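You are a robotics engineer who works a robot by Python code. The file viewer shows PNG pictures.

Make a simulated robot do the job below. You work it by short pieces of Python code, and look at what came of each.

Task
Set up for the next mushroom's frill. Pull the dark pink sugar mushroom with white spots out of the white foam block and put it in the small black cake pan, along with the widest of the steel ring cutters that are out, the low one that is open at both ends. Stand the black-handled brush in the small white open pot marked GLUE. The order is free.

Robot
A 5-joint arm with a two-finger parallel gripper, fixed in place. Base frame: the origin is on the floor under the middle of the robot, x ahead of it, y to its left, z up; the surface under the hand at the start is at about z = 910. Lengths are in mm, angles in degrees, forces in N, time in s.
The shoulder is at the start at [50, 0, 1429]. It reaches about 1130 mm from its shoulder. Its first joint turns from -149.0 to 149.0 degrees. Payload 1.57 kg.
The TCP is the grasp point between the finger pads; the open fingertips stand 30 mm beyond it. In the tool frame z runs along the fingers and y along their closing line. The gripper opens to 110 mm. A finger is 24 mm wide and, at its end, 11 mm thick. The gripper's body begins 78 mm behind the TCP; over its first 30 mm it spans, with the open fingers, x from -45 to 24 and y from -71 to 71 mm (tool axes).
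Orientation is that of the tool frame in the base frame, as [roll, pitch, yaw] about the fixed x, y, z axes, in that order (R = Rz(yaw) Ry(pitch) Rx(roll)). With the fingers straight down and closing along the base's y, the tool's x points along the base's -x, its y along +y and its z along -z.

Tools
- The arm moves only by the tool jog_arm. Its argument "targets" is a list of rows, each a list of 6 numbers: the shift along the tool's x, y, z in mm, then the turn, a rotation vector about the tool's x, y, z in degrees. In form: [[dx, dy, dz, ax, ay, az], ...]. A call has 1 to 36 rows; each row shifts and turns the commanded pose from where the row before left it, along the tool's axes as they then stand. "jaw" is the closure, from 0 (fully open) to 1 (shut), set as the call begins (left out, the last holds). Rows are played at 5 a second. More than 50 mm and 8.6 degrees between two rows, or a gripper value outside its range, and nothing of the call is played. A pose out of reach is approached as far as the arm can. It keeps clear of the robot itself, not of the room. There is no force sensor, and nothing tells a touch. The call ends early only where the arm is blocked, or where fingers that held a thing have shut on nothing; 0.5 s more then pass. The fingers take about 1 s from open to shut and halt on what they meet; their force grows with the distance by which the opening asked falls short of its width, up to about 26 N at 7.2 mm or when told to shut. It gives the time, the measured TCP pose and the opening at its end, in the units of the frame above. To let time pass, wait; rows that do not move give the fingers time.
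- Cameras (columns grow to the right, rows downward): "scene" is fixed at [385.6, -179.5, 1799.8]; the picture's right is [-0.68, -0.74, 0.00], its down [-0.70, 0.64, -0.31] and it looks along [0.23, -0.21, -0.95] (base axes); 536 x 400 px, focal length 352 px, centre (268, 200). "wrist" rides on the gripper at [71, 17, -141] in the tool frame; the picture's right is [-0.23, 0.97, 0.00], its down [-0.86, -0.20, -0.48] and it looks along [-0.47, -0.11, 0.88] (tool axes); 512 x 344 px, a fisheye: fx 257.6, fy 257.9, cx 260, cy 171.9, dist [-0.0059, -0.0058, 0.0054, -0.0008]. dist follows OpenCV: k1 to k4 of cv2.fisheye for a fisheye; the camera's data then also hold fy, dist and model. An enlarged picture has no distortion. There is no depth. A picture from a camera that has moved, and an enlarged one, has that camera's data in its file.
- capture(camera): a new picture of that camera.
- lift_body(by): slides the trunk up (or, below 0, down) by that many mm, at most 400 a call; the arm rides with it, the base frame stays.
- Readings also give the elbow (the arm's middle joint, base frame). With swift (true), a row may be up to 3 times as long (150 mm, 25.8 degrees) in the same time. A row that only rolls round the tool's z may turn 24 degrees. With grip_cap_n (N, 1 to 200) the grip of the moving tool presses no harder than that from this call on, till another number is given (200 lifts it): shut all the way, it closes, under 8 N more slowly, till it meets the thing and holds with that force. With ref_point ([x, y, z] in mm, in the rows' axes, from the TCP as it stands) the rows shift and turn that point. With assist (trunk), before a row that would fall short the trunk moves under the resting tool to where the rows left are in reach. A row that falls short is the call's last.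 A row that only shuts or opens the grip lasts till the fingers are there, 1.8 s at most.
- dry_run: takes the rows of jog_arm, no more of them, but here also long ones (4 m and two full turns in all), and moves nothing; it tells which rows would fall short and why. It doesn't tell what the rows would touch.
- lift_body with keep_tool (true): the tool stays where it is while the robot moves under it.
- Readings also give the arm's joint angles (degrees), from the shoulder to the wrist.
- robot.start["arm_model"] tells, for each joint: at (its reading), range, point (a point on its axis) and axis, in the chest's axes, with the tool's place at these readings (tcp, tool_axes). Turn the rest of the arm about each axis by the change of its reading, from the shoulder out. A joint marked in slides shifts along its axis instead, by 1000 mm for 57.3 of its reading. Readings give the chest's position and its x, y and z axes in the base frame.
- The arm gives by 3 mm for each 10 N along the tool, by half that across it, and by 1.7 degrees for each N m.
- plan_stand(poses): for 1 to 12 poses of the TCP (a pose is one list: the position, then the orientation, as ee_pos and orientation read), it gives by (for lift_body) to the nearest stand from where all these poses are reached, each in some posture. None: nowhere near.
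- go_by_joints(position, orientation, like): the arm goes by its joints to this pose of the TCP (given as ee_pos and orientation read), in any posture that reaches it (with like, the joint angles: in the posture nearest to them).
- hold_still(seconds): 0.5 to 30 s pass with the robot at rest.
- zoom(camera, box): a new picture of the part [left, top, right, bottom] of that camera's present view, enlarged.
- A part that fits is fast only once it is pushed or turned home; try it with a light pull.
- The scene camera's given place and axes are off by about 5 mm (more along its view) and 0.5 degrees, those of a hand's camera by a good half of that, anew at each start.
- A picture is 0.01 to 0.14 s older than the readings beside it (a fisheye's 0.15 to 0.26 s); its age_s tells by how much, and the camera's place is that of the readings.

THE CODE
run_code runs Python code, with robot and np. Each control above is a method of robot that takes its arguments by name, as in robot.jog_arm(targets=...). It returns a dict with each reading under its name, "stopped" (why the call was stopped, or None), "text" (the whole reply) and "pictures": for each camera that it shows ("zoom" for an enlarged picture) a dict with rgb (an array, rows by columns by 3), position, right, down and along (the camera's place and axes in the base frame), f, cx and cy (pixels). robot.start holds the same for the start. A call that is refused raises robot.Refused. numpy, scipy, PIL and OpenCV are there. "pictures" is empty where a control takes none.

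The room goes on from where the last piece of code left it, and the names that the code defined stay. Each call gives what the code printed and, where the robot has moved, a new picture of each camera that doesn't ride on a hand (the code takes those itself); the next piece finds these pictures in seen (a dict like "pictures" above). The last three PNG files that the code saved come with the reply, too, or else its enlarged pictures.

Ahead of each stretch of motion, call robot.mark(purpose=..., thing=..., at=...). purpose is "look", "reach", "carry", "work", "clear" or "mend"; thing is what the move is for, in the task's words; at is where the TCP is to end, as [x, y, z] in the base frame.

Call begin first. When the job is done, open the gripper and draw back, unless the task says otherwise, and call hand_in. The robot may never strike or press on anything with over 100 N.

Request:
begin()

```text
The code runs in /workdir/runs/start0.
time_s: 0.0
ee_pos: [679.9, -14.8, 1189.7]
orientation: [180.0, 0.1, -180.0]
grip_width: 110.2
joint angles: [1.3, 0.0, 0.0, 6.3, 0.0, -90.0, -1.3]
elbow: [581.8, -12.8, 1427.6]
trunk travel left (down, up): [-924.0, 46.0]
chest position: [0.4, 1.3, 1429.1]
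chest axes: [[1.0, 0.0, 0.0001], [0.0, 1.0, 0.0], [-0.0001, 0.0, 1.0]]
at 0 s; pictures: scene
```

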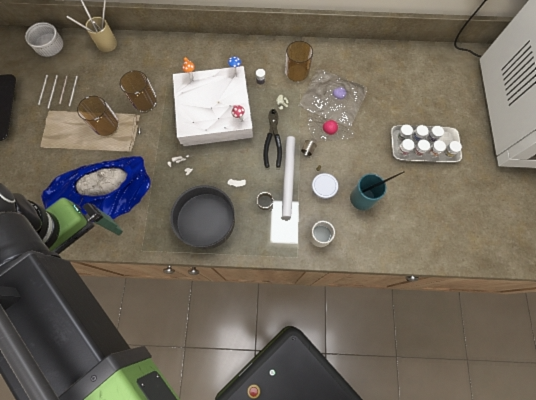

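```python
import json
print({k:v for k,v in robot.start.items() if k!='pictures'})
print({k:{a:b for a,b in v.items() if a!='rgb'} for k,v in robot.start['pictures'].items()})
z1=robot.zoom(camera='scene',box=[160,40,300,150])
z2=robot.zoom(camera='scene',box=[240,120,420,255])
z3=robot.capture(camera='wrist')
from PIL import Image
Image.fromarray(z1['pictures']['zoom']['rgb']).save('z1.png')
Image.fromarray(z2['pictures']['zoom']['rgb']).save('z2.png')
Image.fromarray(z3['pictures']['wrist']['rgb']).save('z3.png')
print(z1['text'],z3['text'])
print({a:b for a,b in z3['pictures']['wrist'].items() if a!='rgb'})
```

```text
{'stopped': None, 'text': 'time_s: 0.0\nee_pos: [679.9, -14.8, 1189.7]\norientation: [180.0, 0.1, -180.0]\ngrip_width: 110.2\njoint angles: [1.3, 0.0, 0.0, 6.3, 0.0, -90.0, -1.3]\nelbow: [581.8, -12.8, 1427.6]\ntrunk travel left (down, up): [-924.0, 46.0]\nchest position: [0.4, 1.3, 1429.1]\nchest axes: [[1.0, 0.0, 0.0001], [0.0, 1.0, 0.0], [-0.0001, 0.0, 1.0]]', 'time_s': 0.0, 'ee_pos': [679.9, -14.8, 1189.7], 'orientation': [180.0, 0.1, -180.0], 'grip_width': 110.2, 'joint angles': [1.3, 0.0, 0.0, 6.3, 0.0, -90.0, -1.3], 'elbow': [581.8, -12.8, 1427.6], 'trunk travel left (down, up)': [-924.0, 46.0], 'chest position': [0.4, 1.3, 1429.1], 'chest axes': [[1.0, 0.0, 0.0001], [0.0, 1.0, 0.0], [-0.0001, 0.0, 1.0]], 'arm_model': {'at': [1.3, 0.0, 0.0, 6.33, 0.0, -90.0, -1.29], 'range': [[-147.0, 147.0], [0.0, 0.0], [0.0, 0.0], [0.0, 22.0], [-164.0, 164.0], [-115.0, 115.0], [-172.0, 172.0]], 'point': [[50.1, 0.0, -109.9], [50.1, 0.0, 0.1], [450.0, -9.1, 0.1], [580.4, -12.0, 0.1], [580.4, -12.0, 0.1], [680.4, -14.3, 0.1], [680.4, -14.3, -64.9]], 'axis': [[-0.0001, 0.0, -1.0], [0.0, 0.0, 0.0], [0.0, 0.0, 0.0], [0.9998, -0.0226, -0.0001], [0.9998, -0.0226, -0.0001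], [-0.0226, -0.9997, 0.0001], [-0.0001, -0.0001, -1.0]], 'slides': [False, False, False, True, False, False, False], 'tcp': [680.3, -14.3, -237.9], 'tool_axes': [[-1.0, 0.0, 0.0001], [0.0, 1.0, -0.0001], [-0.0001, -0.0001, -1.0]]}}
{'scene': {'position': array([ 385.6, -179.5, 1799.8]), 'right': array([-0.676 , -0.7369,  0.    ]), 'down': array([-0.6999,  0.642 , -0.3132]), 'along': array([ 0.2308, -0.2117, -0.9497]), 'f': 352.1, 'cx': 268.0, 'cy': 200.0, 'age_s': 0.053}, 'wrist': {'position': array([6.0960e+02, 1.1000e+00, 1.3321e+03]), 'right': array([2.276e-01, 9.737e-01, 7.000e-04]), 'down': array([ 0.8547, -0.2001,  0.4791]), 'along': array([ 0.4666, -0.1084, -0.8778]), 'f': 257.6, 'cx': 260.0, 'cy': 171.9, 'fy': 257.9, 'dist': array([-0.0059, -0.0058,  0.0054, -0.0008]), 'model': 'fisheye', 'age_s': 0.215}}
3.64 times; it has an f, cx and cy of its own taken
{'position': array([6.0960e+02, 1.1000e+00, 1.3321e+03]), 'right': array([2.276e-01, 9.737e-01, 7.000e-04]), 'down': array([ 0.8547, -0.2001,  0.4791]), 'along': array([ 0.4666, -0.1084, -0.8778]), 'f': 257.6, 'cx': 260.0, 'cy': 171.9, 'fy': 257.9, 'dist': array([-0.0059, -0.0058,  0.0054, -0.0008]), 'model': 'fisheye', 'age_s': 0.215}
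at 0 s; pictures: z1.png, z2.png, z3.png
```

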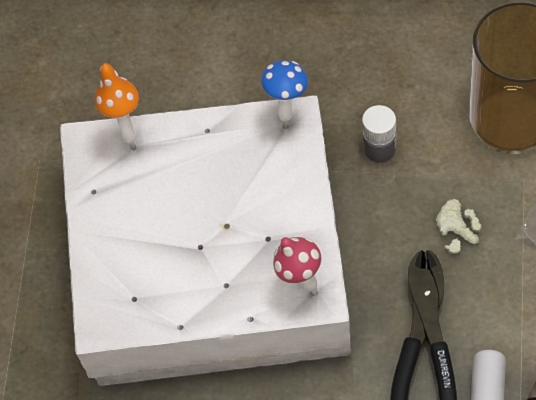

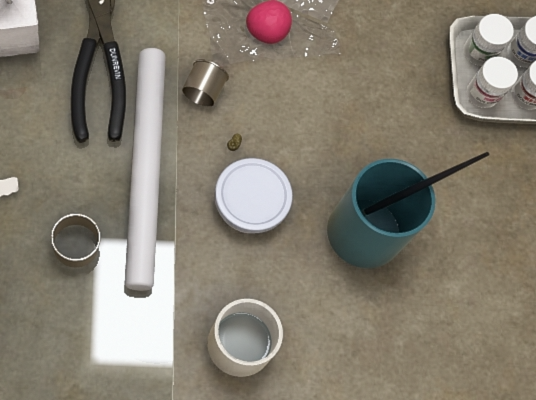

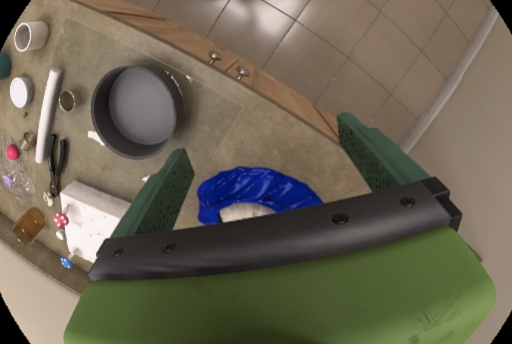

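```python
import cv2
from scipy.spatial.transform import Rotation as Rot
def Z(cam,box,name=None):
    r=robot.zoom(camera=cam,box=box); p=r['pictures']['zoom']
    if name: Image.fromarray(p['rgb']).save(name)
    return p
def ray(p,u,v):
    if p.get('model')=='fisheye':
        K=np.array([[p['f'],0,p['cx']],[0,p['fy'],p['cy']],[0,0,1.]])
        xd=(u-p['cx'])/p['f']; yd=(v-p['cy'])/p['fy']; td=np.hypot(xd,yd); t=td
        k=p['dist']
        for i in range(20): t=td/(1+k[0]*t**2+k[1]*t**4+k[2]*t**6+k[3]*t**8)
        s=np.sin(t)/max(td,1e-9)
        d=np.array(p['right'])*xd*s+np.array(p['down'])*yd*s+np.array(p['along'])*np.cos(t)
    else:
        d=np.array(p['right'])*(u-p['cx'])/p['f']+np.array(p['down'])*(v-p['cy'])/p.get('fy',p['f'])+np.array(p['along'])
    return np.array(p['position'],float),d/np.linalg.norm(d)
def onz(p,u,v,z):
    o,d=ray(p,u,v); return o+d*(z-o[2])/d[2]
def proj(p,X):
    q=np.array(X,float)-p['position']; x,y,z=q@p['right'],q@p['down'],q@p['along']
    if p.get('model')=='fisheye':
        r=np.hypot(x,y); t=np.arctan2(r,z); k=p['dist']; td=t*(1+k[0]*t**2+k[1]*t**4+k[2]*t**6+k[3]*t**8)
        return np.array([p['cx']+p['f']*td*x/r,p['cy']+p['fy']*td*y/r])
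    return np.array([p['cx']+p['f']*x/z,p['cy']+p.get('fy',p['f'])*y/z])
def tri(*rs):
    A=np.zeros((3,3));b=np.zeros(3)
    for o,d in rs:
        M=np.eye(3)-np.outer(d,d);A+=M;b+=M@o
    X=np.linalg.solve(A,b)
    return X,[round(float(np.linalg.norm(np.cross(X-o,d))),1) for o,d in rs]
np.set_printoptions(precision=1,suppress=True)
S0=robot.start['pictures']['scene']; W0=z3['pictures']['wrist']
sA=z1['pictures']['zoom']; sB=z2['pictures']['zoom']
w1=Z('wrist',[0,10,120,120],'w1.png')
w2=Z('wrist',[0,100,130,200],'w2.png')
w3=Z('wrist',[20,175,150,280],'w3.png')
print({a:b for a,b in w1.items() if a!='rgb'})
```

```text
{'position': array([ 609.6,    1.1, 1332.1]), 'right': array([0.2, 1. , 0. ]), 'down': array([ 0.9, -0.2,  0.5]), 'along': array([ 0.5, -0.1, -0.9]), 'f': 267.1, 'cx': 572.6, 'cy': 572.6, 'age_s': 0.215}
at 0 s; pictures: w1.png, w2.png, w3.png
```

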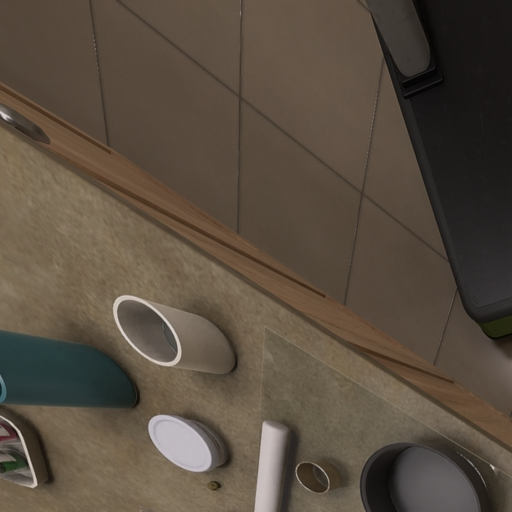

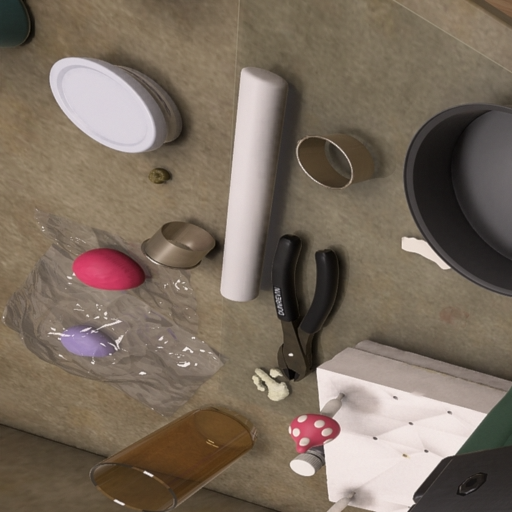

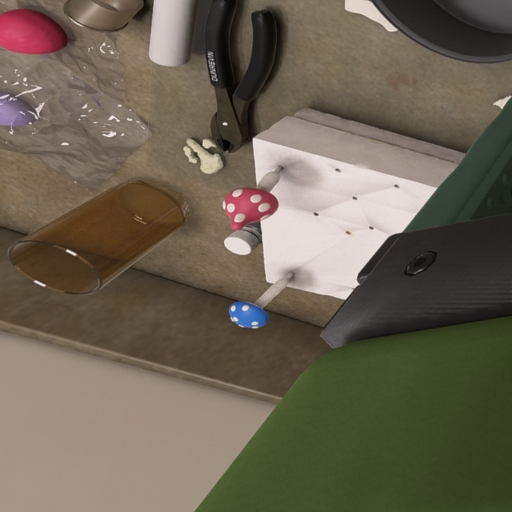

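```python
s1=Z('scene',[0,0,180,135],'s1.png')
s2=Z('scene',[280,30,480,180],'s2.png')
s3=Z('scene',[140,130,310,260],'s3.png')
```

```text
at 0 s; pictures: s1.png, s2.png, s3.png
```

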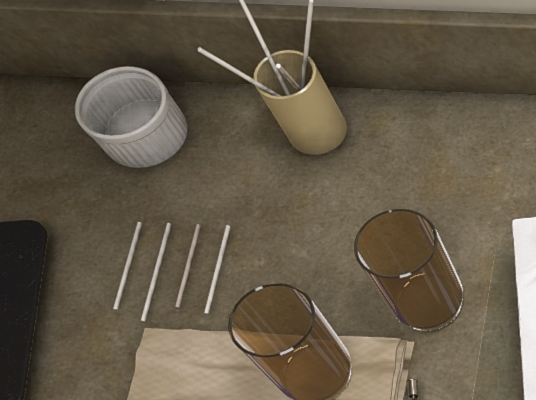

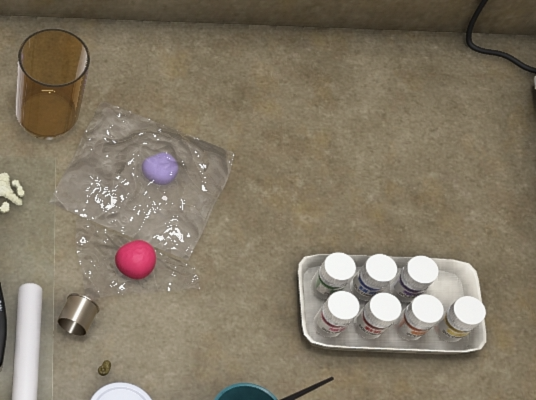

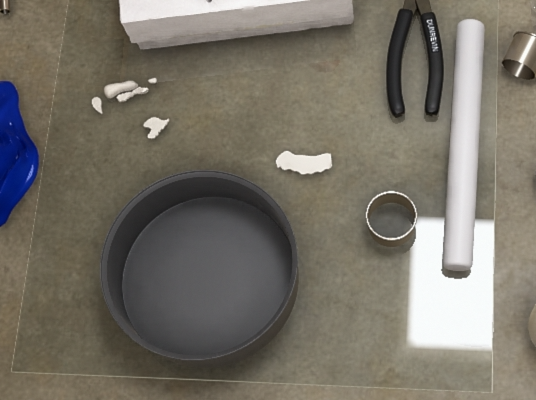

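```python
sP=Z('scene',[285,200,365,260],'s1.png')
sC=Z('scene',[230,170,310,230],'s2.png')
sBr=Z('scene',[335,158,415,218],'s3.png')
print({a:b for a,b in sP.items() if a!='rgb'})
```

```text
{'position': array([ 385.6, -179.5, 1799.8]), 'right': array([-0.7, -0.7,  0. ]), 'down': array([-0.7,  0.6, -0.3]), 'along': array([ 0.2, -0.2, -0.9]), 'f': 2347.1, 'cx': -112.0, 'cy': 0.0, 'age_s': 0.053}
at 0 s; pictures: s1.png, s2.png, s3.png
```

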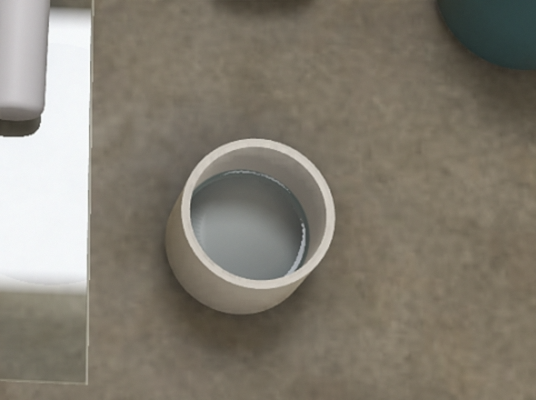

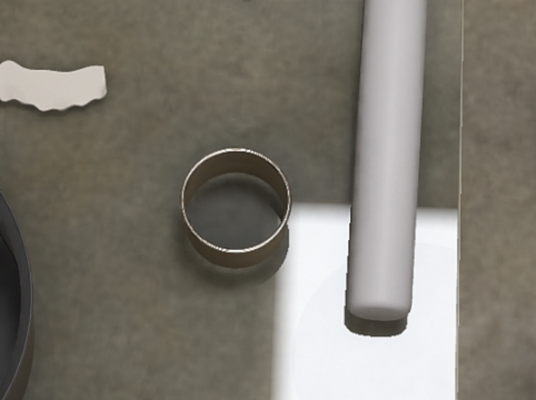

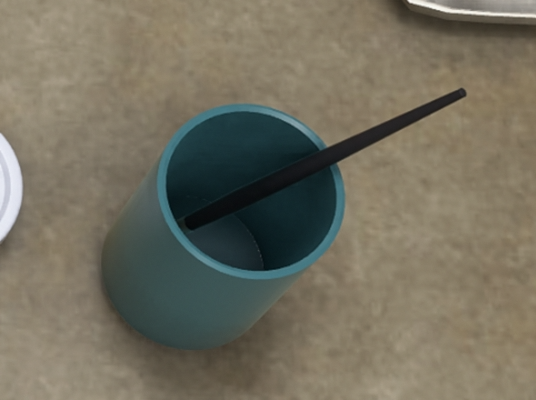

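```python
wP=Z('wrist',[8,14,56,60],'w1.png')
wC=Z('wrist',[50,80,92,122],'w2.png')
wM=Z('wrist',[42,195,88,240],'w3.png')
for p in (wP,wC,wM):print({a:b for a,b in p.items() if a!='rgb'})
```

```text
{'position': array([ 609.6,    1.1, 1332.1]), 'right': array([0.2, 1. , 0. ]), 'down': array([ 0.9, -0.2,  0.5]), 'along': array([ 0.5, -0.1, -0.9]), 'f': 335.1, 'cx': 718.3, 'cy': 718.3, 'age_s': 0.215}
{'position': array([ 609.6,    1.1, 1332.1]), 'right': array([0.2, 1. , 0. ]), 'down': array([ 0.9, -0.2,  0.5]), 'along': array([ 0.5, -0.1, -0.9]), 'f': 1408.4, 'cx': 1609.1, 'cy': 770.3, 'age_s': 0.215}
{'position': array([ 609.6,    1.1, 1332.1]), 'right': array([0.2, 1. , 0. ]), 'down': array([ 0.9, -0.2,  0.5]), 'along': array([ 0.5, -0.1, -0.9]), 'f': 1321.1, 'cx': 1562.1, 'cy': -58.5, 'age_s': 0.215}
at 0 s; pictures: w1.png, w2.png, w3.png
```

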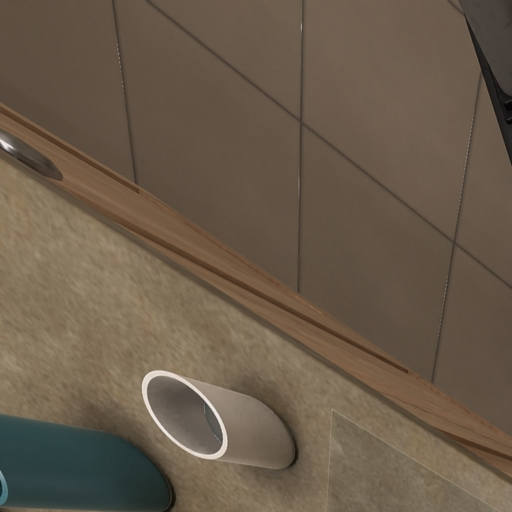

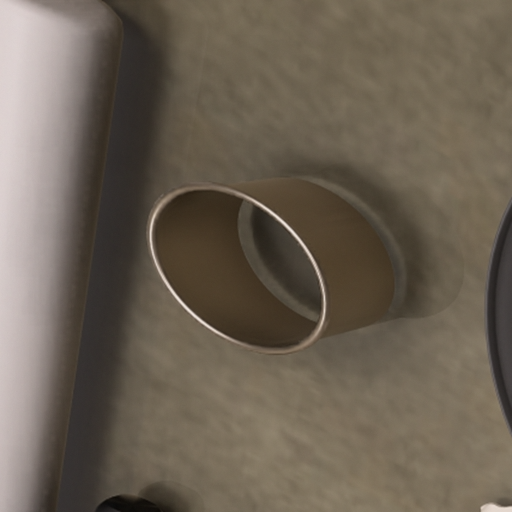

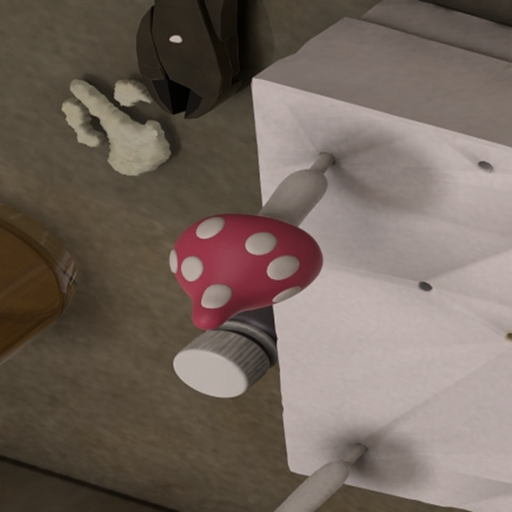

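```python
from scipy.optimize import least_squares
print('hole',tri(ray(sA,314,293),ray(wM,331,159)))
print('nub',tri(ray(sA,286,241),ray(wM,204,320)))
print('cap',tri(ray(sA,297,260),ray(wM,246,262)))
print('h1',tri(ray(sA,250.5,319.5),ray(wM,485,165)))
print('h2',tri(ray(sA,268,239),ray(wM,425,286)))
print('corner',tri(ray(sA,349,321),ray(wM,252,79)))
print('corner2',tri(ray(sA,317,96),ray(wM,290,469)))
print('bluehole',tri(ray(sA,286,126),ray(wM,362,450)))
print('bluecap',tri(ray(sA,284,78),ray(w3,248,315)))
def fitcircle(obs,x0):
    def res(x):
        r=[]
        for p,pts in obs:
            for u,v in pts:
                P=onz(p,u,v,x[2]); r.append(np.hypot(P[0]-x[0],P[1]-x[1])-x[3])
        return r
    s=least_squares(res,x0); return s.x,np.round(s.fun,1)
print('cutter',fitcircle([(sC,[(236,149),(182,200),(291,200),(236,251)]),(wC,[(151,230),(200,187),(324,305),(277,351),(280,220),(190,310)])],[600,-370,940,20]))
print('pot',fitcircle([(sP,[(256,139),(181,212),(335,215),(258,288)]),(wP,[(142,389),(160,371),(227,444),(210,459)])],[430,-400,980,30]))
print('pan',fitcircle([(s3,[(202,171),(101,268),(298,264),(198,359)]),(W0,[(92,105),(130,65),(177,110),(138,159)])],[680,-230,960,75]))
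print('lid',fitcircle([(sB,[(254,158),(216,195),(293,195),(254,231)]),(w2,[(51,73),(78,57),(165,133),(138,152)])],[500,-480,960,30]))
print('ball',tri(ray(s2,136,259),ray(w2,109,269)))
print('pliers pin',tri(ray(sA,428,293),ray(wM,176,39)))
print('mat corner',tri(ray(s3,492,392),ray(wP,332,409)))
print('thing',tri(ray(sB,235,142),ray(w2,159,176)))
```

```text
hole (array([ 787.8, -461.3,  981.5]), [4.4, 4.4])
nub (array([ 798.8, -451.7, 1046.2]), [4.3, 4.3])
cap (array([ 794.1, -454.9, 1025.4]), [3.9, 3.9])
h1 (array([ 802.3, -413.5,  981.1]), [4.7, 4.7])
h2 (array([ 844.9, -466.6,  981.1]), [4.5, 4.5])
corner (array([ 753.6, -464.5,  981.7]), [4.2, 4.2])
corner2 (array([ 916.2, -577.3,  980.8]), [4.4, 4.4])
bluehole (array([ 911.8, -541.5,  981.6]), [3.7, 3.7])
bluecap (array([ 911.4, -546.1, 1030.3]), [4.7, 4.7])
cutter (array([ 592. , -362.7,  946.4,   20.9]), array([ 5.4,  3. , -1.6, -5.8,  1.5,  3.4, -1.3, -4.3,  2.7, -2.9]))
pot (array([ 433.6, -403.9,  978.6,   27.7]), array([ 3.1,  0.7, -0.7, -4. , -1.4,  4.5,  2.1, -4.4]))
pan (array([ 660. , -218. ,  972.9,   78.1]), array([ 4.6,  1.5, -1.9, -6.1,  0.7,  5.1,  1.8, -5.7]))
lid (array([ 517.1, -504.8,  944. ,   34.9]), array([ 4.2,  0.8, -2.8, -5.5,  1.6,  3.9,  3.9, -6.1]))
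ball (array([ 629.7, -641.9,  934.8]), [5.8, 5.8])
pliers pin (array([ 751.6, -541.5,  934.7]), [4.7, 4.7])
mat corner (array([ 433.6, -324.1,  926.3]), [5.1, 5.1])
thing (array([ 567.7, -534.9,  924.7]), [5.1, 5.1])
at 0 s; pictures: none, as the robot has not moved
```

```python
sH=Z('scene',[0,165,140,270],'s1.png')
wF1=Z('wrist',[110,130,230,250],'w1.png')
wF2=Z('wrist',[320,95,440,215],'w2.png')
r=robot.dry_run(targets=[[0,0,50,0,0,0]]*4); print(r['text'])
r=robot.dry_run(targets=[[10,-45,15,0,0,0]]*8); print(r['text'])
print(robot.plan_stand(poses=[[592,-363,955,180,0,180],[592,-363,1050,180,0,180]])['text'])
for p in (wF1,wF2):print({a:b for a,b in p.items() if a in('f','cx','cy')})
```

```text
would fall short: row 1, 2, 3, 4 (row 1: the arm can't take that pose from this posture; short by 49.0 mm and 0.0 degrees; the last pose is in reach with the trunk moved by -200.0 mm; with assist the robot looks for a place from which the rows are in reach)
would fall short: row 1, 2, 3, 4, 5, 6, 7, 8 (row 1: the arm can't take that pose from this posture; short by 44.0 mm and 0.0 degrees; no clear posture reaches the last pose from here; with assist the robot looks for a place from which the rows are in reach)
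by: None
{'f': 899.4, 'cx': 616.9, 'cy': 179.1}
{'f': 797.7, 'cx': -189.6, 'cy': 323.8}
at 0 s; pictures: scene, s1.png, w1.png, w2.png
```

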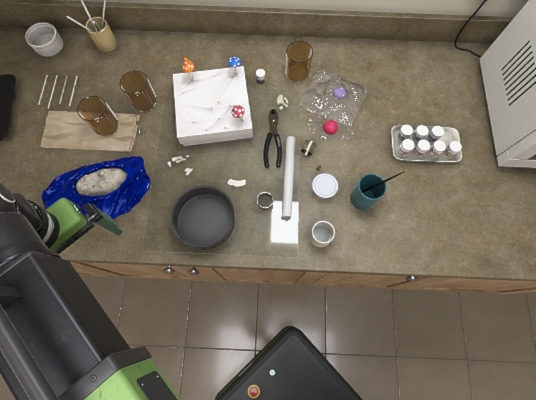

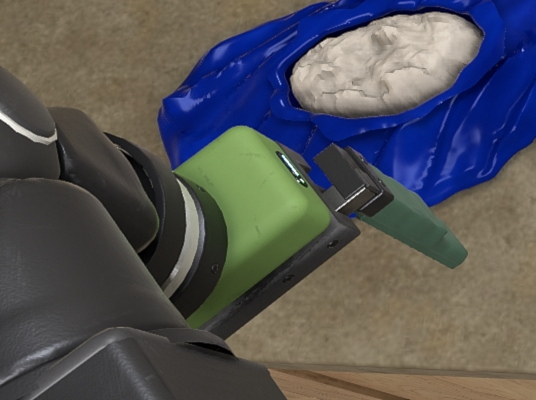

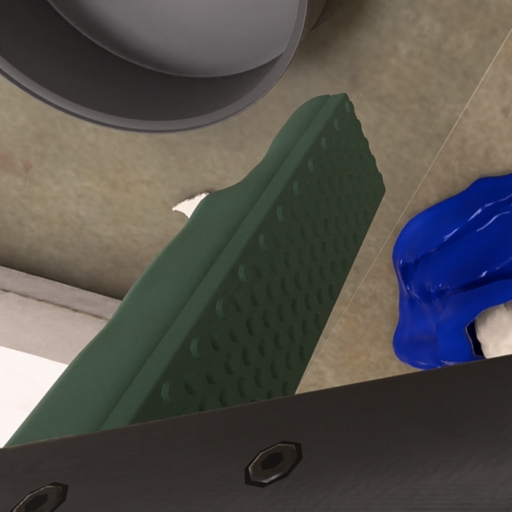

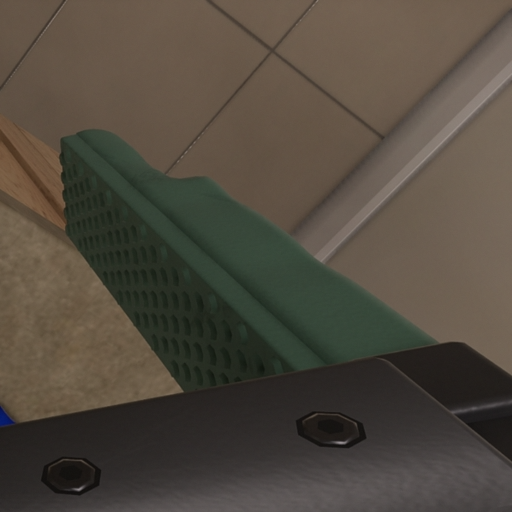

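```python
def Rof(o): return Rot.from_euler('xyz',o,degrees=True).as_matrix()
def rows_from(p0,R0,poses):
    rows=[];p=np.array(p0,float);R=R0
    for q,Q in poses:
        d=R.T@(np.array(q,float)-p); a=Rot.from_matrix(R.T@Q).as_rotvec(degrees=True)
        rows.append([float(x) for x in (*d,*a)]); p=np.array(q,float);R=Q
    return rows
st=robot.start
p0=np.array(st['ee_pos']);R0=Rof(st['orientation'])
print(robot.dry_run(targets=[[10,-45,0,0,0,0]]*8)['text'])
for dz in (0.5,1,2,4,8,-2,-4):
    print(dz,robot.dry_run(targets=[[10,-45,dz,0,0,0]]*3)['text'])
Wc=p0-238*R0[:,2]
poses=[]
for t in range(5,65,5):
    Q=Rot.from_euler('y',-t,degrees=True).as_matrix()@R0
    poses.append((Wc+238*Q[:,2],Q))
print(poses[-1]);print(robot.dry_run(targets=rows_from(p0,R0,poses))['text'])
print(robot.plan_stand(poses=[[592,-363,955,180,0,180]])['text'])
import inspect
print([m for m in dir(robot) if not m.startswith('_')])
```

```text
every row is in reach
0.5 every row is in reach
1 would fall short: row 3 (row 3: the arm can't take that pose from this posture; short by 24.0 mm and 0.0 degrees; no clear posture reaches the last pose from here; with assist the robot looks for a place from which the rows are in reach)
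2 would fall short: row 2, 3 (row 2: the arm can't take that pose from this posture; short by 12.0 mm and 0.0 degrees; no clear posture reaches the last pose from here; with assist the robot looks for a place from which the rows are in reach)
4 would fall short: row 1, 2, 3 (row 1: the arm can't take that pose from this posture; short by 12.0 mm and 0.0 degrees; no clear posture reaches the last pose from here; with assist the robot looks for a place from which the rows are in reach)
8 would fall short: row 1, 2, 3 (row 1: the arm can't take that pose from this posture; short by 35.0 mm and 0.0 degrees; no clear posture reaches the last pose from here; with assist the robot looks for a place from which the rows are in reach)
-2 would fall short: row 1, 3 (row 1: the arm can't take that pose from this posture; short by 12.0 mm and 0.0 degrees; no clear posture reaches the last pose from here; with assist the robot looks for a place from which the rows are in reach)
-4 would fall short: row 1, 2, 3 (row 1: the arm can't take that pose from this posture; short by 24.0 mm and 0.0 degrees; no clear posture reaches the last pose from here; with assist the robot looks for a place from which the rows are in reach)
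(array([ 885.8,  -14.8, 1309.1]), array([[-0.5, -0. ,  0.9],
       [-0. ,  1. ,  0. ],
       [-0.9, -0. , -0.5]]))
every row is in reach
by: None
['Refused', 'start']
at 0 s; pictures: scene
```

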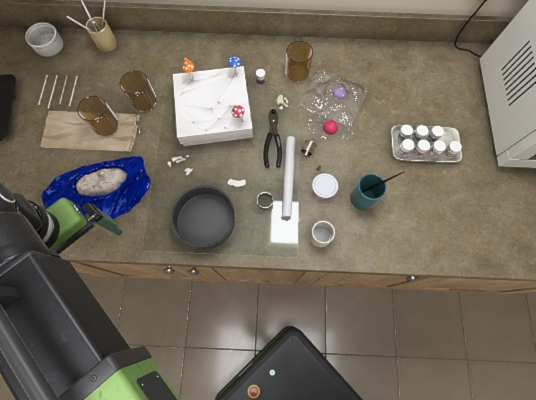

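```python
for p,y in ((wF1,-55.1),(wF2,55.1)):
    for x in (12,-12):
        print(y,x,proj(p,p0+R0@np.array([x,y,30])))
for p,uv in ((wF1,(346,94)),(wF1,(385,190)),(wF2,(61,139)),(wF2,(67,233))):
    print(R0.T@(onz(p,*uv,p0[2]-30)-p0))
print(robot.plan_stand(poses=[[592,-363,939.7,180,0,180]])['text'])
print(robot.plan_stand(poses=[[592,-363,989.7,180,0,180]])['text'])
def Rz(a): return Rot.from_euler('z',a,degrees=True).as_matrix()
def Ry(a): return Rot.from_euler('y',a,degrees=True).as_matrix()
RD=np.diag([-1.,1,-1])
L=238.0
cur=dict(st)
def upd(r):
    global cur
    cur=r
    print('t',r['time_s'],'pos',r['ee_pos'],'ori',r['orientation'],'grip',r['grip_width'],'j',r['joint angles'],'stopped',r['stopped'])
    return r
def pose(): return np.array(cur['ee_pos'],float),Rof(cur['orientation'])
def ease(n):
    t=np.arange(1,n+1)/n
    return 0.5*t+0.5*(3*t**2-2*t**3)
def level_path(xy,Q,step=36,astep=6.5,n=None):
    p,R=pose(); wz=(p-L*R[:,2])[2]
    rv=Rot.from_matrix(Q@R.T).as_rotvec()
    pe=np.array([xy[0],xy[1],wz+L*Q[2,2]])
    if n is None: n=max(1,int(np.ceil(max(np.linalg.norm(pe-p)/step,np.degrees(np.linalg.norm(rv))/astep))))
    poses=[]
    for s in ease(n):
        Rs=Rot.from_rotvec(rv*s).as_matrix()@R
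        q=p+(pe-p)*s; q[2]=wz+L*Rs[2,2]
        poses.append((q,Rs))
    return rows_from(p,R,poses),poses
Qc=Rz(45)@RD
rows,ps=level_path([594,-368],Qc)
print(len(rows),robot.dry_run(targets=rows)['text'])
print(onz(s3,470,20,925),onz(s3,458,268,925))
print(onz(sC,236.5,200,940),onz(sC,236.5,200,946))
```

```text
-55.1 12 [346.6  89.7]
-55.1 -12 [386.8 188.2]
55.1 12 [ 45.3 138.1]
55.1 -12 [ 54.6 237.6]
[ 11.1 -55.6  30. ]
[-12.3 -55.6  30. ]
[11.  58.4 30. ]
[-11.5  58.   30. ]
by: None
by: -200.0
11 every row is in reach
[ 692.7 -546.7  925. ] [ 531.4 -378.8  925. ]
[ 599.3 -366.   940. ] [ 597.8 -364.7  946. ]
at 0 s; pictures: scene
```

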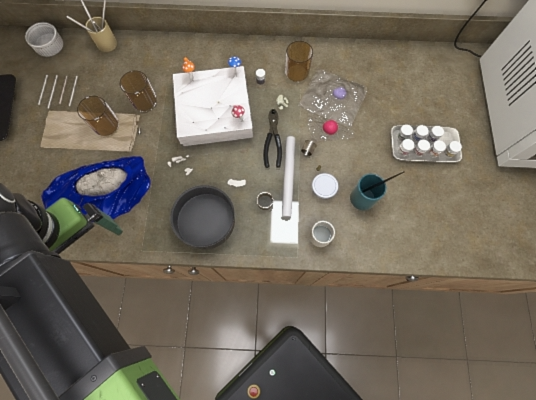

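```python
for z in (1139.7,1089.7,889.7): print(z,robot.plan_stand(poses=[[592,-363,z,180,0,180]])['text'])
Qc=Rz(44)@RD
robot.mark(purpose='reach',thing='widest steel ring cutter',at=[592,-368,952])
rows,ps=level_path([592,-368],Qc)
r=upd(robot.jog_arm(targets=rows,jaw=0.40))
def cap(name=None):
    p=robot.capture(camera='wrist')['pictures']['wrist']; p['pose']=pose()
    if name: Image.fromarray(p['rgb']).resize((1024,688),Image.LANCZOS).save(name)
    return p
def ZW(box,name=None):
    p=Z('wrist',[int(b) for b in box],name); p['pose']=pose(); return p
for p in (W0,w1,w2,w3,wP,wC,wM,wF1,wF2): p['pose']=(p0,R0)
W1=cap('w1.png')
```

```text
1139.7 by: None
1089.7 by: -100.0
889.7 by: -300.0
t 0.8 pos [672.3, -44.0, 1190.7] ori [179.9, 0.1, -176.2] grip 66.2 j [4.1, 0.0, 0.0, 5.9, 0.1, -90.0, -7.8] stopped None
at 1 s; pictures: scene, w1.png
```

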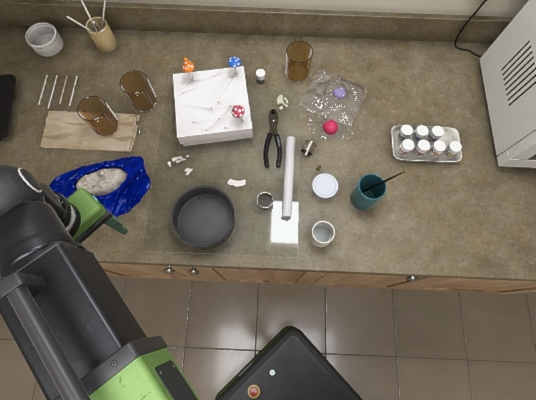

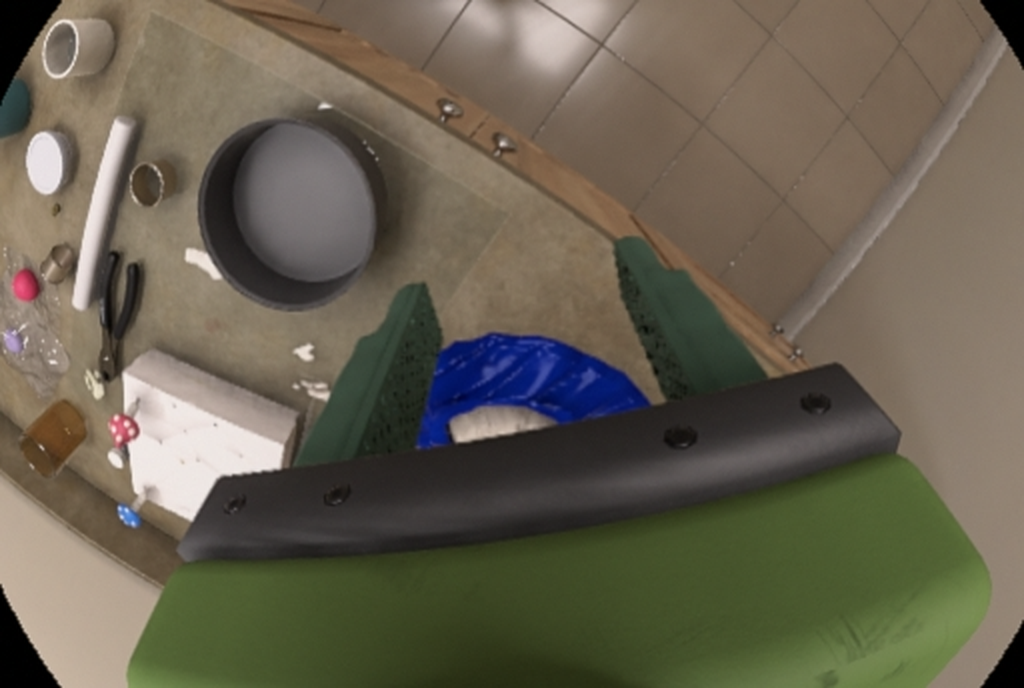

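```python
print(r['text']); print(np.array(rows).round(2).tolist())
rows2,ps=level_path([592,-368],Qc)
print(robot.dry_run(targets=rows2)['text'])
```

```text
time_s: 0.8
ee_pos: [672.3, -44.0, 1190.7]
orientation: [179.9, 0.1, -176.2]
grip_width: 66.2
joint angles: [4.1, 0.0, 0.0, 5.9, 0.1, -90.0, -7.8]
elbow: [572.2, -37.2, 1431.8]
out of reach, approached as far as the arm can: row 2 (row 2: the arm can't take that pose from this posture; short by 17.0 mm and 2.0 degrees)
joints allow a turn about the tool's z of: [180.0, -160.0]
trunk travel left (down, up): [-924.0, 46.0]
chest position: [0.3, 1.1, 1429.1]
chest axes: [[1.0, 0.0, 0.0002], [0.0, 1.0, 0.0002], [-0.0002, -0.0002, 1.0]]
[[5.02, -20.17, -0.01, -0.0, 0.01, -2.51], [7.99, -27.01, -0.01, -0.0, 0.01, -3.4], [11.54, -31.89, -0.01, -0.0, 0.01, -4.1], [15.46, -34.73, -0.02, -0.0, 0.01, -4.6], [19.37, -35.54, -0.02, -0.0, 0.01, -4.89], [22.78, -34.44, -0.02, -0.0, 0.01, -4.99], [25.18, -31.69, -0.01, -0.0, 0.01, -4.89], [26.1, -27.63, -0.01, -0.0, 0.01, -4.6], [25.18, -22.71, -0.01, -0.0, 0.01, -4.1], [22.21, -17.32, -0.0, -0.0, 0.01, -3.4], [17.12, -11.78, -0.0, -0.0, 0.01, -2.51]]
would fall short: row 5 (row 5: the arm can't take that pose from this posture; short by 30.0 mm and 4.0 degrees; no clear posture reaches the last pose from here; with assist the robot looks for a place from which the rows are in reach)
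at 1 s; pictures: scene
```

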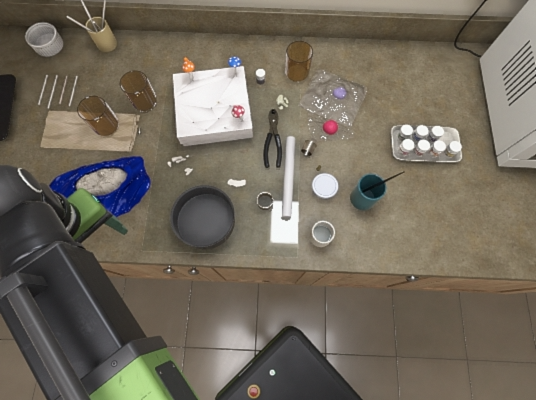

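```python
def ok(rows):
    t=robot.dry_run(targets=rows)['text']
    return 'ok' if t.startswith('every') else t[17:t.find('(')].strip()
for dz in np.arange(-4,4.1,0.5):
    rr=[list(x) for x in rows2]; rr[0][2]+=dz
    pure=[[x[0],x[1],0,0,0,x[5]] for x in rows2]; pure[0][2]+=dz
    print(dz,ok([[0,0,float(dz),0,0,0]]),'|',ok([[0,-30,float(dz),0,0,0]]),'|',ok(rr),'|',ok(pure))
```

```text
-4.0 row 1 | row 1 | row 1, 5 | row 1, 5
-3.5 ok | row 1 | row 1, 5 | row 1, 5
-3.0 ok | row 1 | row 1, 5 | row 1, 5
-2.5 ok | ok | ok | ok
-2.0 ok | ok | ok | ok
-1.5 ok | ok | ok | row 5
-1.0 ok | ok | row 5 | row 5
-0.5 ok | ok | row 5 | row 5
0.0 ok | ok | row 5 | row 5
0.5 ok | ok | row 5 | row 3
1.0 ok | ok | row 3 | row 3
1.5 ok | ok | row 3 | row 3
2.0 ok | ok | row 2, 5 | row 2, 5
2.5 row 1 | row 1 | row 1, 5 | row 1, 5
3.0 row 1 | row 1 | row 1, 5 | row 1, 5
3.5 row 1 | row 1 | row 1, 5 | row 1, 5
4.0 row 1 | row 1 | row 1, 5 | row 1, 5
at 1 s; pictures: scene
```

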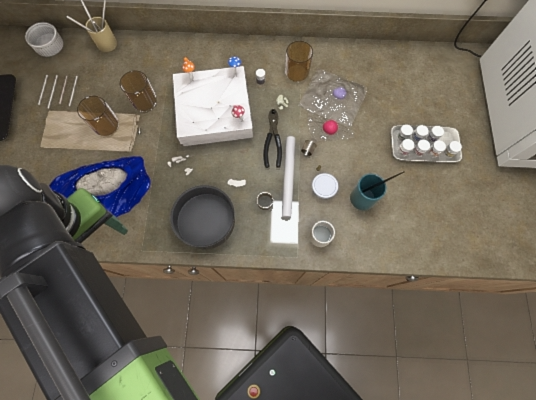

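```python
import time
t0=time.time()
for n in (9,10,11,12,14,16,20,26,34):
    rr,_=level_path([592,-368],Qc,n=n)
    out=[]
    for dz in (-2,-1.5,-1,-0.5,0,0.5,1):
        q=[list(x) for x in rr]; q[0][2]+=dz; out.append(ok(q))
    print(n,out)
print(time.time()-t0)
print(robot.dry_run(targets=[[0,0,10,0,0,0]])['text'])
for s in (1,-1):
    lo,hi=0,6
    for i in range(8):
        m=(lo+hi)/2
        if ok([[0,0,s*m,0,0,0]])=='ok': lo=m
        else: hi=m
    print(s*lo)
for s in (1,-1):
    lo,hi=0,6
    for i in range(8):
        m=(lo+hi)/2
        if ok([[0,-30,s*m,0,0,0]])=='ok': lo=m
        else: hi=m
    print(s*lo)
```

```text
9 ['ok', 'ok', 'row 5', 'row 5', 'row 5', 'row 5', 'row 3']
10 ['ok', 'ok', 'row 5', 'row 5', 'row 5', 'row 5', 'row 3']
11 ['ok', 'ok', 'ok', 'row 5', 'row 5', 'row 5', 'row 3']
12 ['ok', 'ok', 'ok', 'row 5', 'row 5', 'row 3', 'row 3']
14 ['ok', 'ok', 'row 5', 'row 5', 'row 5', 'row 3', 'row 3']
16 ['ok', 'ok', 'row 6, 16', 'row 5, 16', 'row 5, 16', 'row 3', 'row 3']
20 ['ok', 'ok', 'ok', 'row 5, 16', 'row 5, 16', 'row 3', 'row 3']
26 ['ok', 'ok', 'ok', 'row 5', 'row 5', 'row 4', 'row 3']
34 ['ok', 'ok', 'ok', 'row 5', 'row 5', 'row 4', 'row 3']
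15.997648239135742
would fall short: row 1 (row 1: the arm can't take that pose from this posture; short by 11.0 mm and 0.0 degrees; no clear posture reaches the last pose from here; with assist the robot looks for a place from which the rows are in reach)
2.34375
-3.6328125
2.25
-2.7421875
at 1 s; pictures: scene
```

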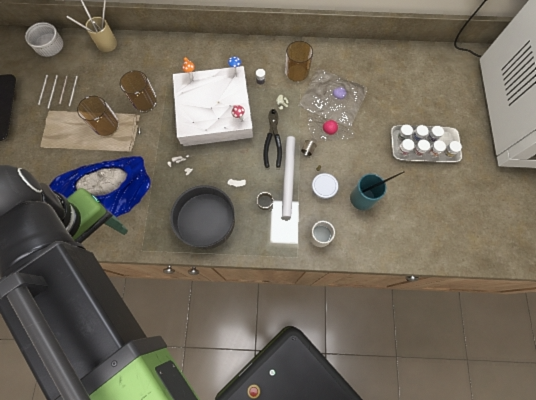

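```python
rr,_=level_path([592,-368],Qc,n=34)
for dz in np.arange(-7,3.1,0.5):
    q=[list(x) for x in rr]; q[0][2]+=dz; o=ok(q); print(dz,0 if o=='ok' else o.count(',')+1,o)
```

```text
-7.0 2 row 1, 6
-6.5 2 row 1, 6
-6.0 2 row 1, 6
-5.5 2 row 1, 6
-5.0 2 row 1, 6
-4.5 2 row 1, 6
-4.0 2 row 1, 6
-3.5 2 row 1, 6
-3.0 0 ok
-2.5 0 ok
-2.0 0 ok
-1.5 0 ok
-1.0 0 ok
-0.5 1 row 5
0.0 1 row 5
0.5 1 row 4
1.0 1 row 3
1.5 1 row 2
2.0 2 row 1, 6
2.5 2 row 1, 6
3.0 2 row 1, 6
at 1 s; pictures: scene
```

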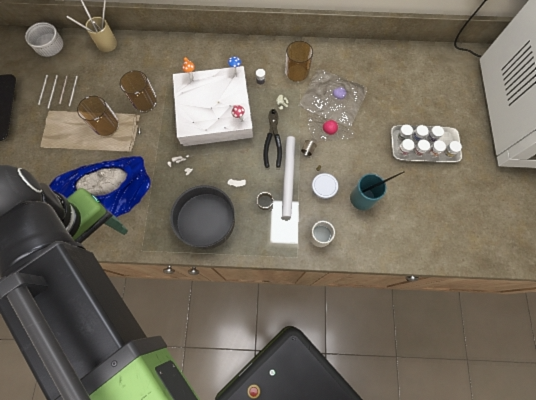

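```python
def window(prefix,row):
    # allowed dz for the last row
    c=None
    for d in (0,-1,1,-2,2,-3,3):
        q=list(row); q[2]+=d
        if ok(prefix+[q])=='ok': c=d;break
    if c is None: return None
    res=[]
    for s in (-1,1):
        lo,hi=0,8
        for i in range(6):
            m=(lo+hi)/2; q=list(row); q[2]+=c+s*m
            if ok(prefix+[q])=='ok': lo=m
            else: hi=m
        res.append(c+s*lo)
    return res
for base in ([0,0,0,0,0,0],[0,-10,0,0,0,0]):
    pre=[];tot=0
    for k in range(8):
        w=window(pre,base); m=(w[0]+w[1])/2; tot+=m
        print(base,k+1,w,round(tot,2)); q=list(base); q[2]+=m; pre.append(q)
```

```text
[0, 0, 0, 0, 0, 0] 1 [-3.625, 2.25] -0.69
[0, 0, 0, 0, 0, 0] 2 [-3.375, 2.375] -1.19
[0, 0, 0, 0, 0, 0] 3 [-3.625, 2.25] -1.88
[0, 0, 0, 0, 0, 0] 4 [-3.25, 2.625] -2.19
[0, 0, 0, 0, 0, 0] 5 [-3.625, 2.25] -2.88
[0, 0, 0, 0, 0, 0] 6 [-3.0, 2.875] -2.94
[0, 0, 0, 0, 0, 0] 7 [-2.875, 3.0] -2.88
[0, 0, 0, 0, 0, 0] 8 [-2.75, 3.0] -2.75
[0, -10, 0, 0, 0, 0] 1 [-3.0, 1.875] -0.56
[0, -10, 0, 0, 0, 0] 2 [-2.875, 2.0] -1.0
[0, -10, 0, 0, 0, 0] 3 [-3.375, 1.5] -1.94
[0, -10, 0, 0, 0, 0] 4 [-2.75, 2.125] -2.25
[0, -10, 0, 0, 0, 0] 5 [-3.25, 1.625] -3.06
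[0, -10, 0, 0, 0, 0] 6 [-2.625, 2.25] -3.25
[0, -10, 0, 0, 0, 0] 7 [-2.375, 2.5] -3.19
[0, -10, 0, 0, 0, 0] 8 [-2.25, 2.625] -3.0
at 1 s; pictures: scene
```

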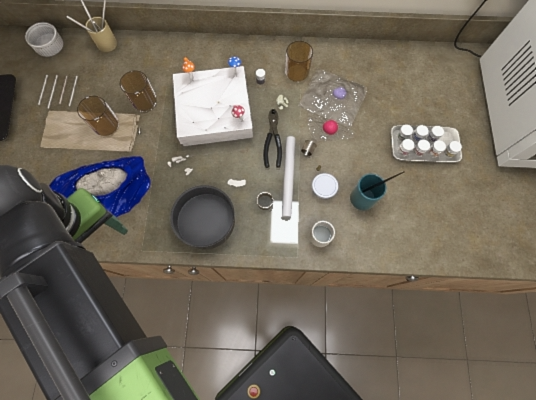

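```python
t0=time.time()
base=[0,0,0,0,0,0]
pre=[];tot=0;out=[]
for k in range(24):
    w=window(pre,base); m=(w[0]+w[1])/2; tot+=m
    out.append((round(tot,2),w[1]-w[0])); q=list(base); q[2]+=m; pre.append(q)
print(out,time.time()-t0)
pre=[];tot=0;out=[]
for base in rows2:
    w=window(pre,base); m=(w[0]+w[1])/2; tot+=m
    out.append((round(tot,2),w[1]-w[0])); q=list(base); q[2]+=m; pre.append(q)
print(out,time.time()-t0)
rows3=pre
```

```text
[(-0.69, 5.875), (-1.19, 5.75), (-1.88, 5.875), (-2.19, 5.875), (-2.88, 5.875), (-2.94, 5.875), (-2.88, 5.875), (-2.75, 5.75), (-3.06, 5.875), (-2.88, 5.875), (-2.94, 5.875), (-2.75, 5.875), (-2.44, 5.875), (-2.12, 5.875), (-2.31, 5.875), (-1.62, 5.875), (-1.94, 5.875), (-2.06, 5.75), (-2.19, 5.75), (-2.62, 5.875), (-2.06, 5.875), (-2.5, 5.875), (-2.44, 5.875), (-2.44, 5.75)] 56.59788942337036
[(-0.31, 4.875), (-0.62, 4.875), (-1.94, 4.875), (-1.88, 4.875), (-3.56, 4.875), (-3.62, 4.875), (-3.19, 4.875), (-2.38, 4.875), (-3.06, 4.875), (-2.5, 4.875)] 79.36753106117249
at 1 s; pictures: scene
```

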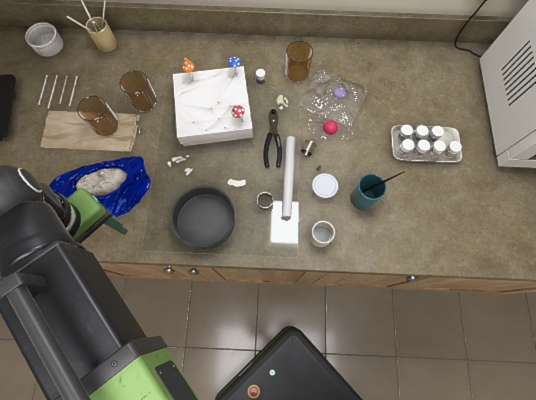

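```python
def eul(Q): return [float(a) for a in Rot.from_matrix(Q).as_euler('xyz',degrees=True)]
def gbj(xy,Q,like=None):
    z=cur['chest position'][2]+L*Q[2,2]
    kw=dict(position=[float(xy[0]),float(xy[1]),float(z)],orientation=eul(Q))
    kw['like']=like if like is not None else list(cur['joint angles'])
    r=robot.go_by_joints(**kw); upd(r)
    if 'reach' in r['text'] or r['stopped']: print(r['text'])
    return r
r=gbj([592,-368],Qc); print(r['text'])
W2=cap('w1.png')
```

```text
t 2.7 pos [591.8, -369.6, 1190.4] ori [179.8, 0.3, -136.1] grip 66.2 j [34.3, 0.0, 0.0, 7.8, 0.3, -90.1, -78.2] stopped None
time_s: 2.7
ee_pos: [591.8, -369.6, 1190.4]
orientation: [179.8, 0.3, -136.1]
grip_width: 66.2
joint angles: [34.3, 0.0, 0.0, 7.8, 0.3, -90.1, -78.2]
elbow: [509.7, -313.8, 1429.2]
trunk travel left (down, up): [-924.0, 46.0]
chest position: [0.4, 1.4, 1429.1]
chest axes: [[1.0, 0.0, 0.0001], [0.0, 1.0, -0.0001], [-0.0001, 0.0001, 1.0]]
at 3 s; pictures: scene, w1.png
```

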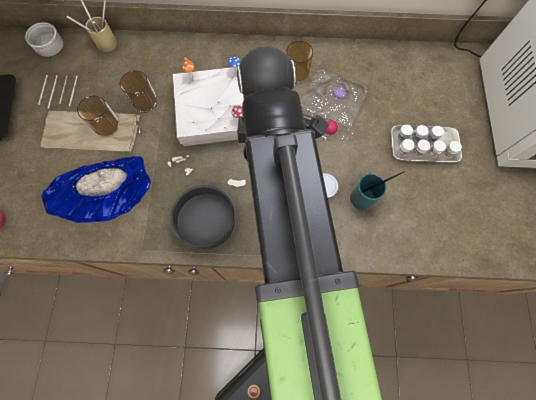

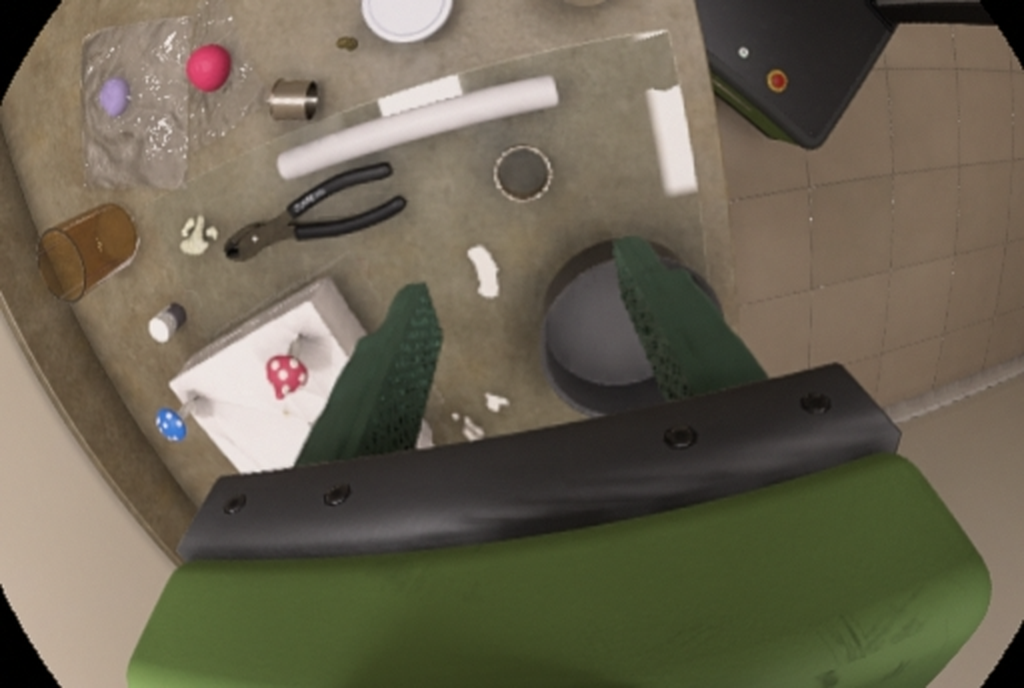

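```python
sL=Z('scene',[0,110,190,275],'s1.png')
aM=ZW([95,100,195,215],'w1.png')
aC=ZW([200,5,350,155],'w2.png')
```

```text
at 3 s; pictures: s1.png, w1.png, w2.png
```

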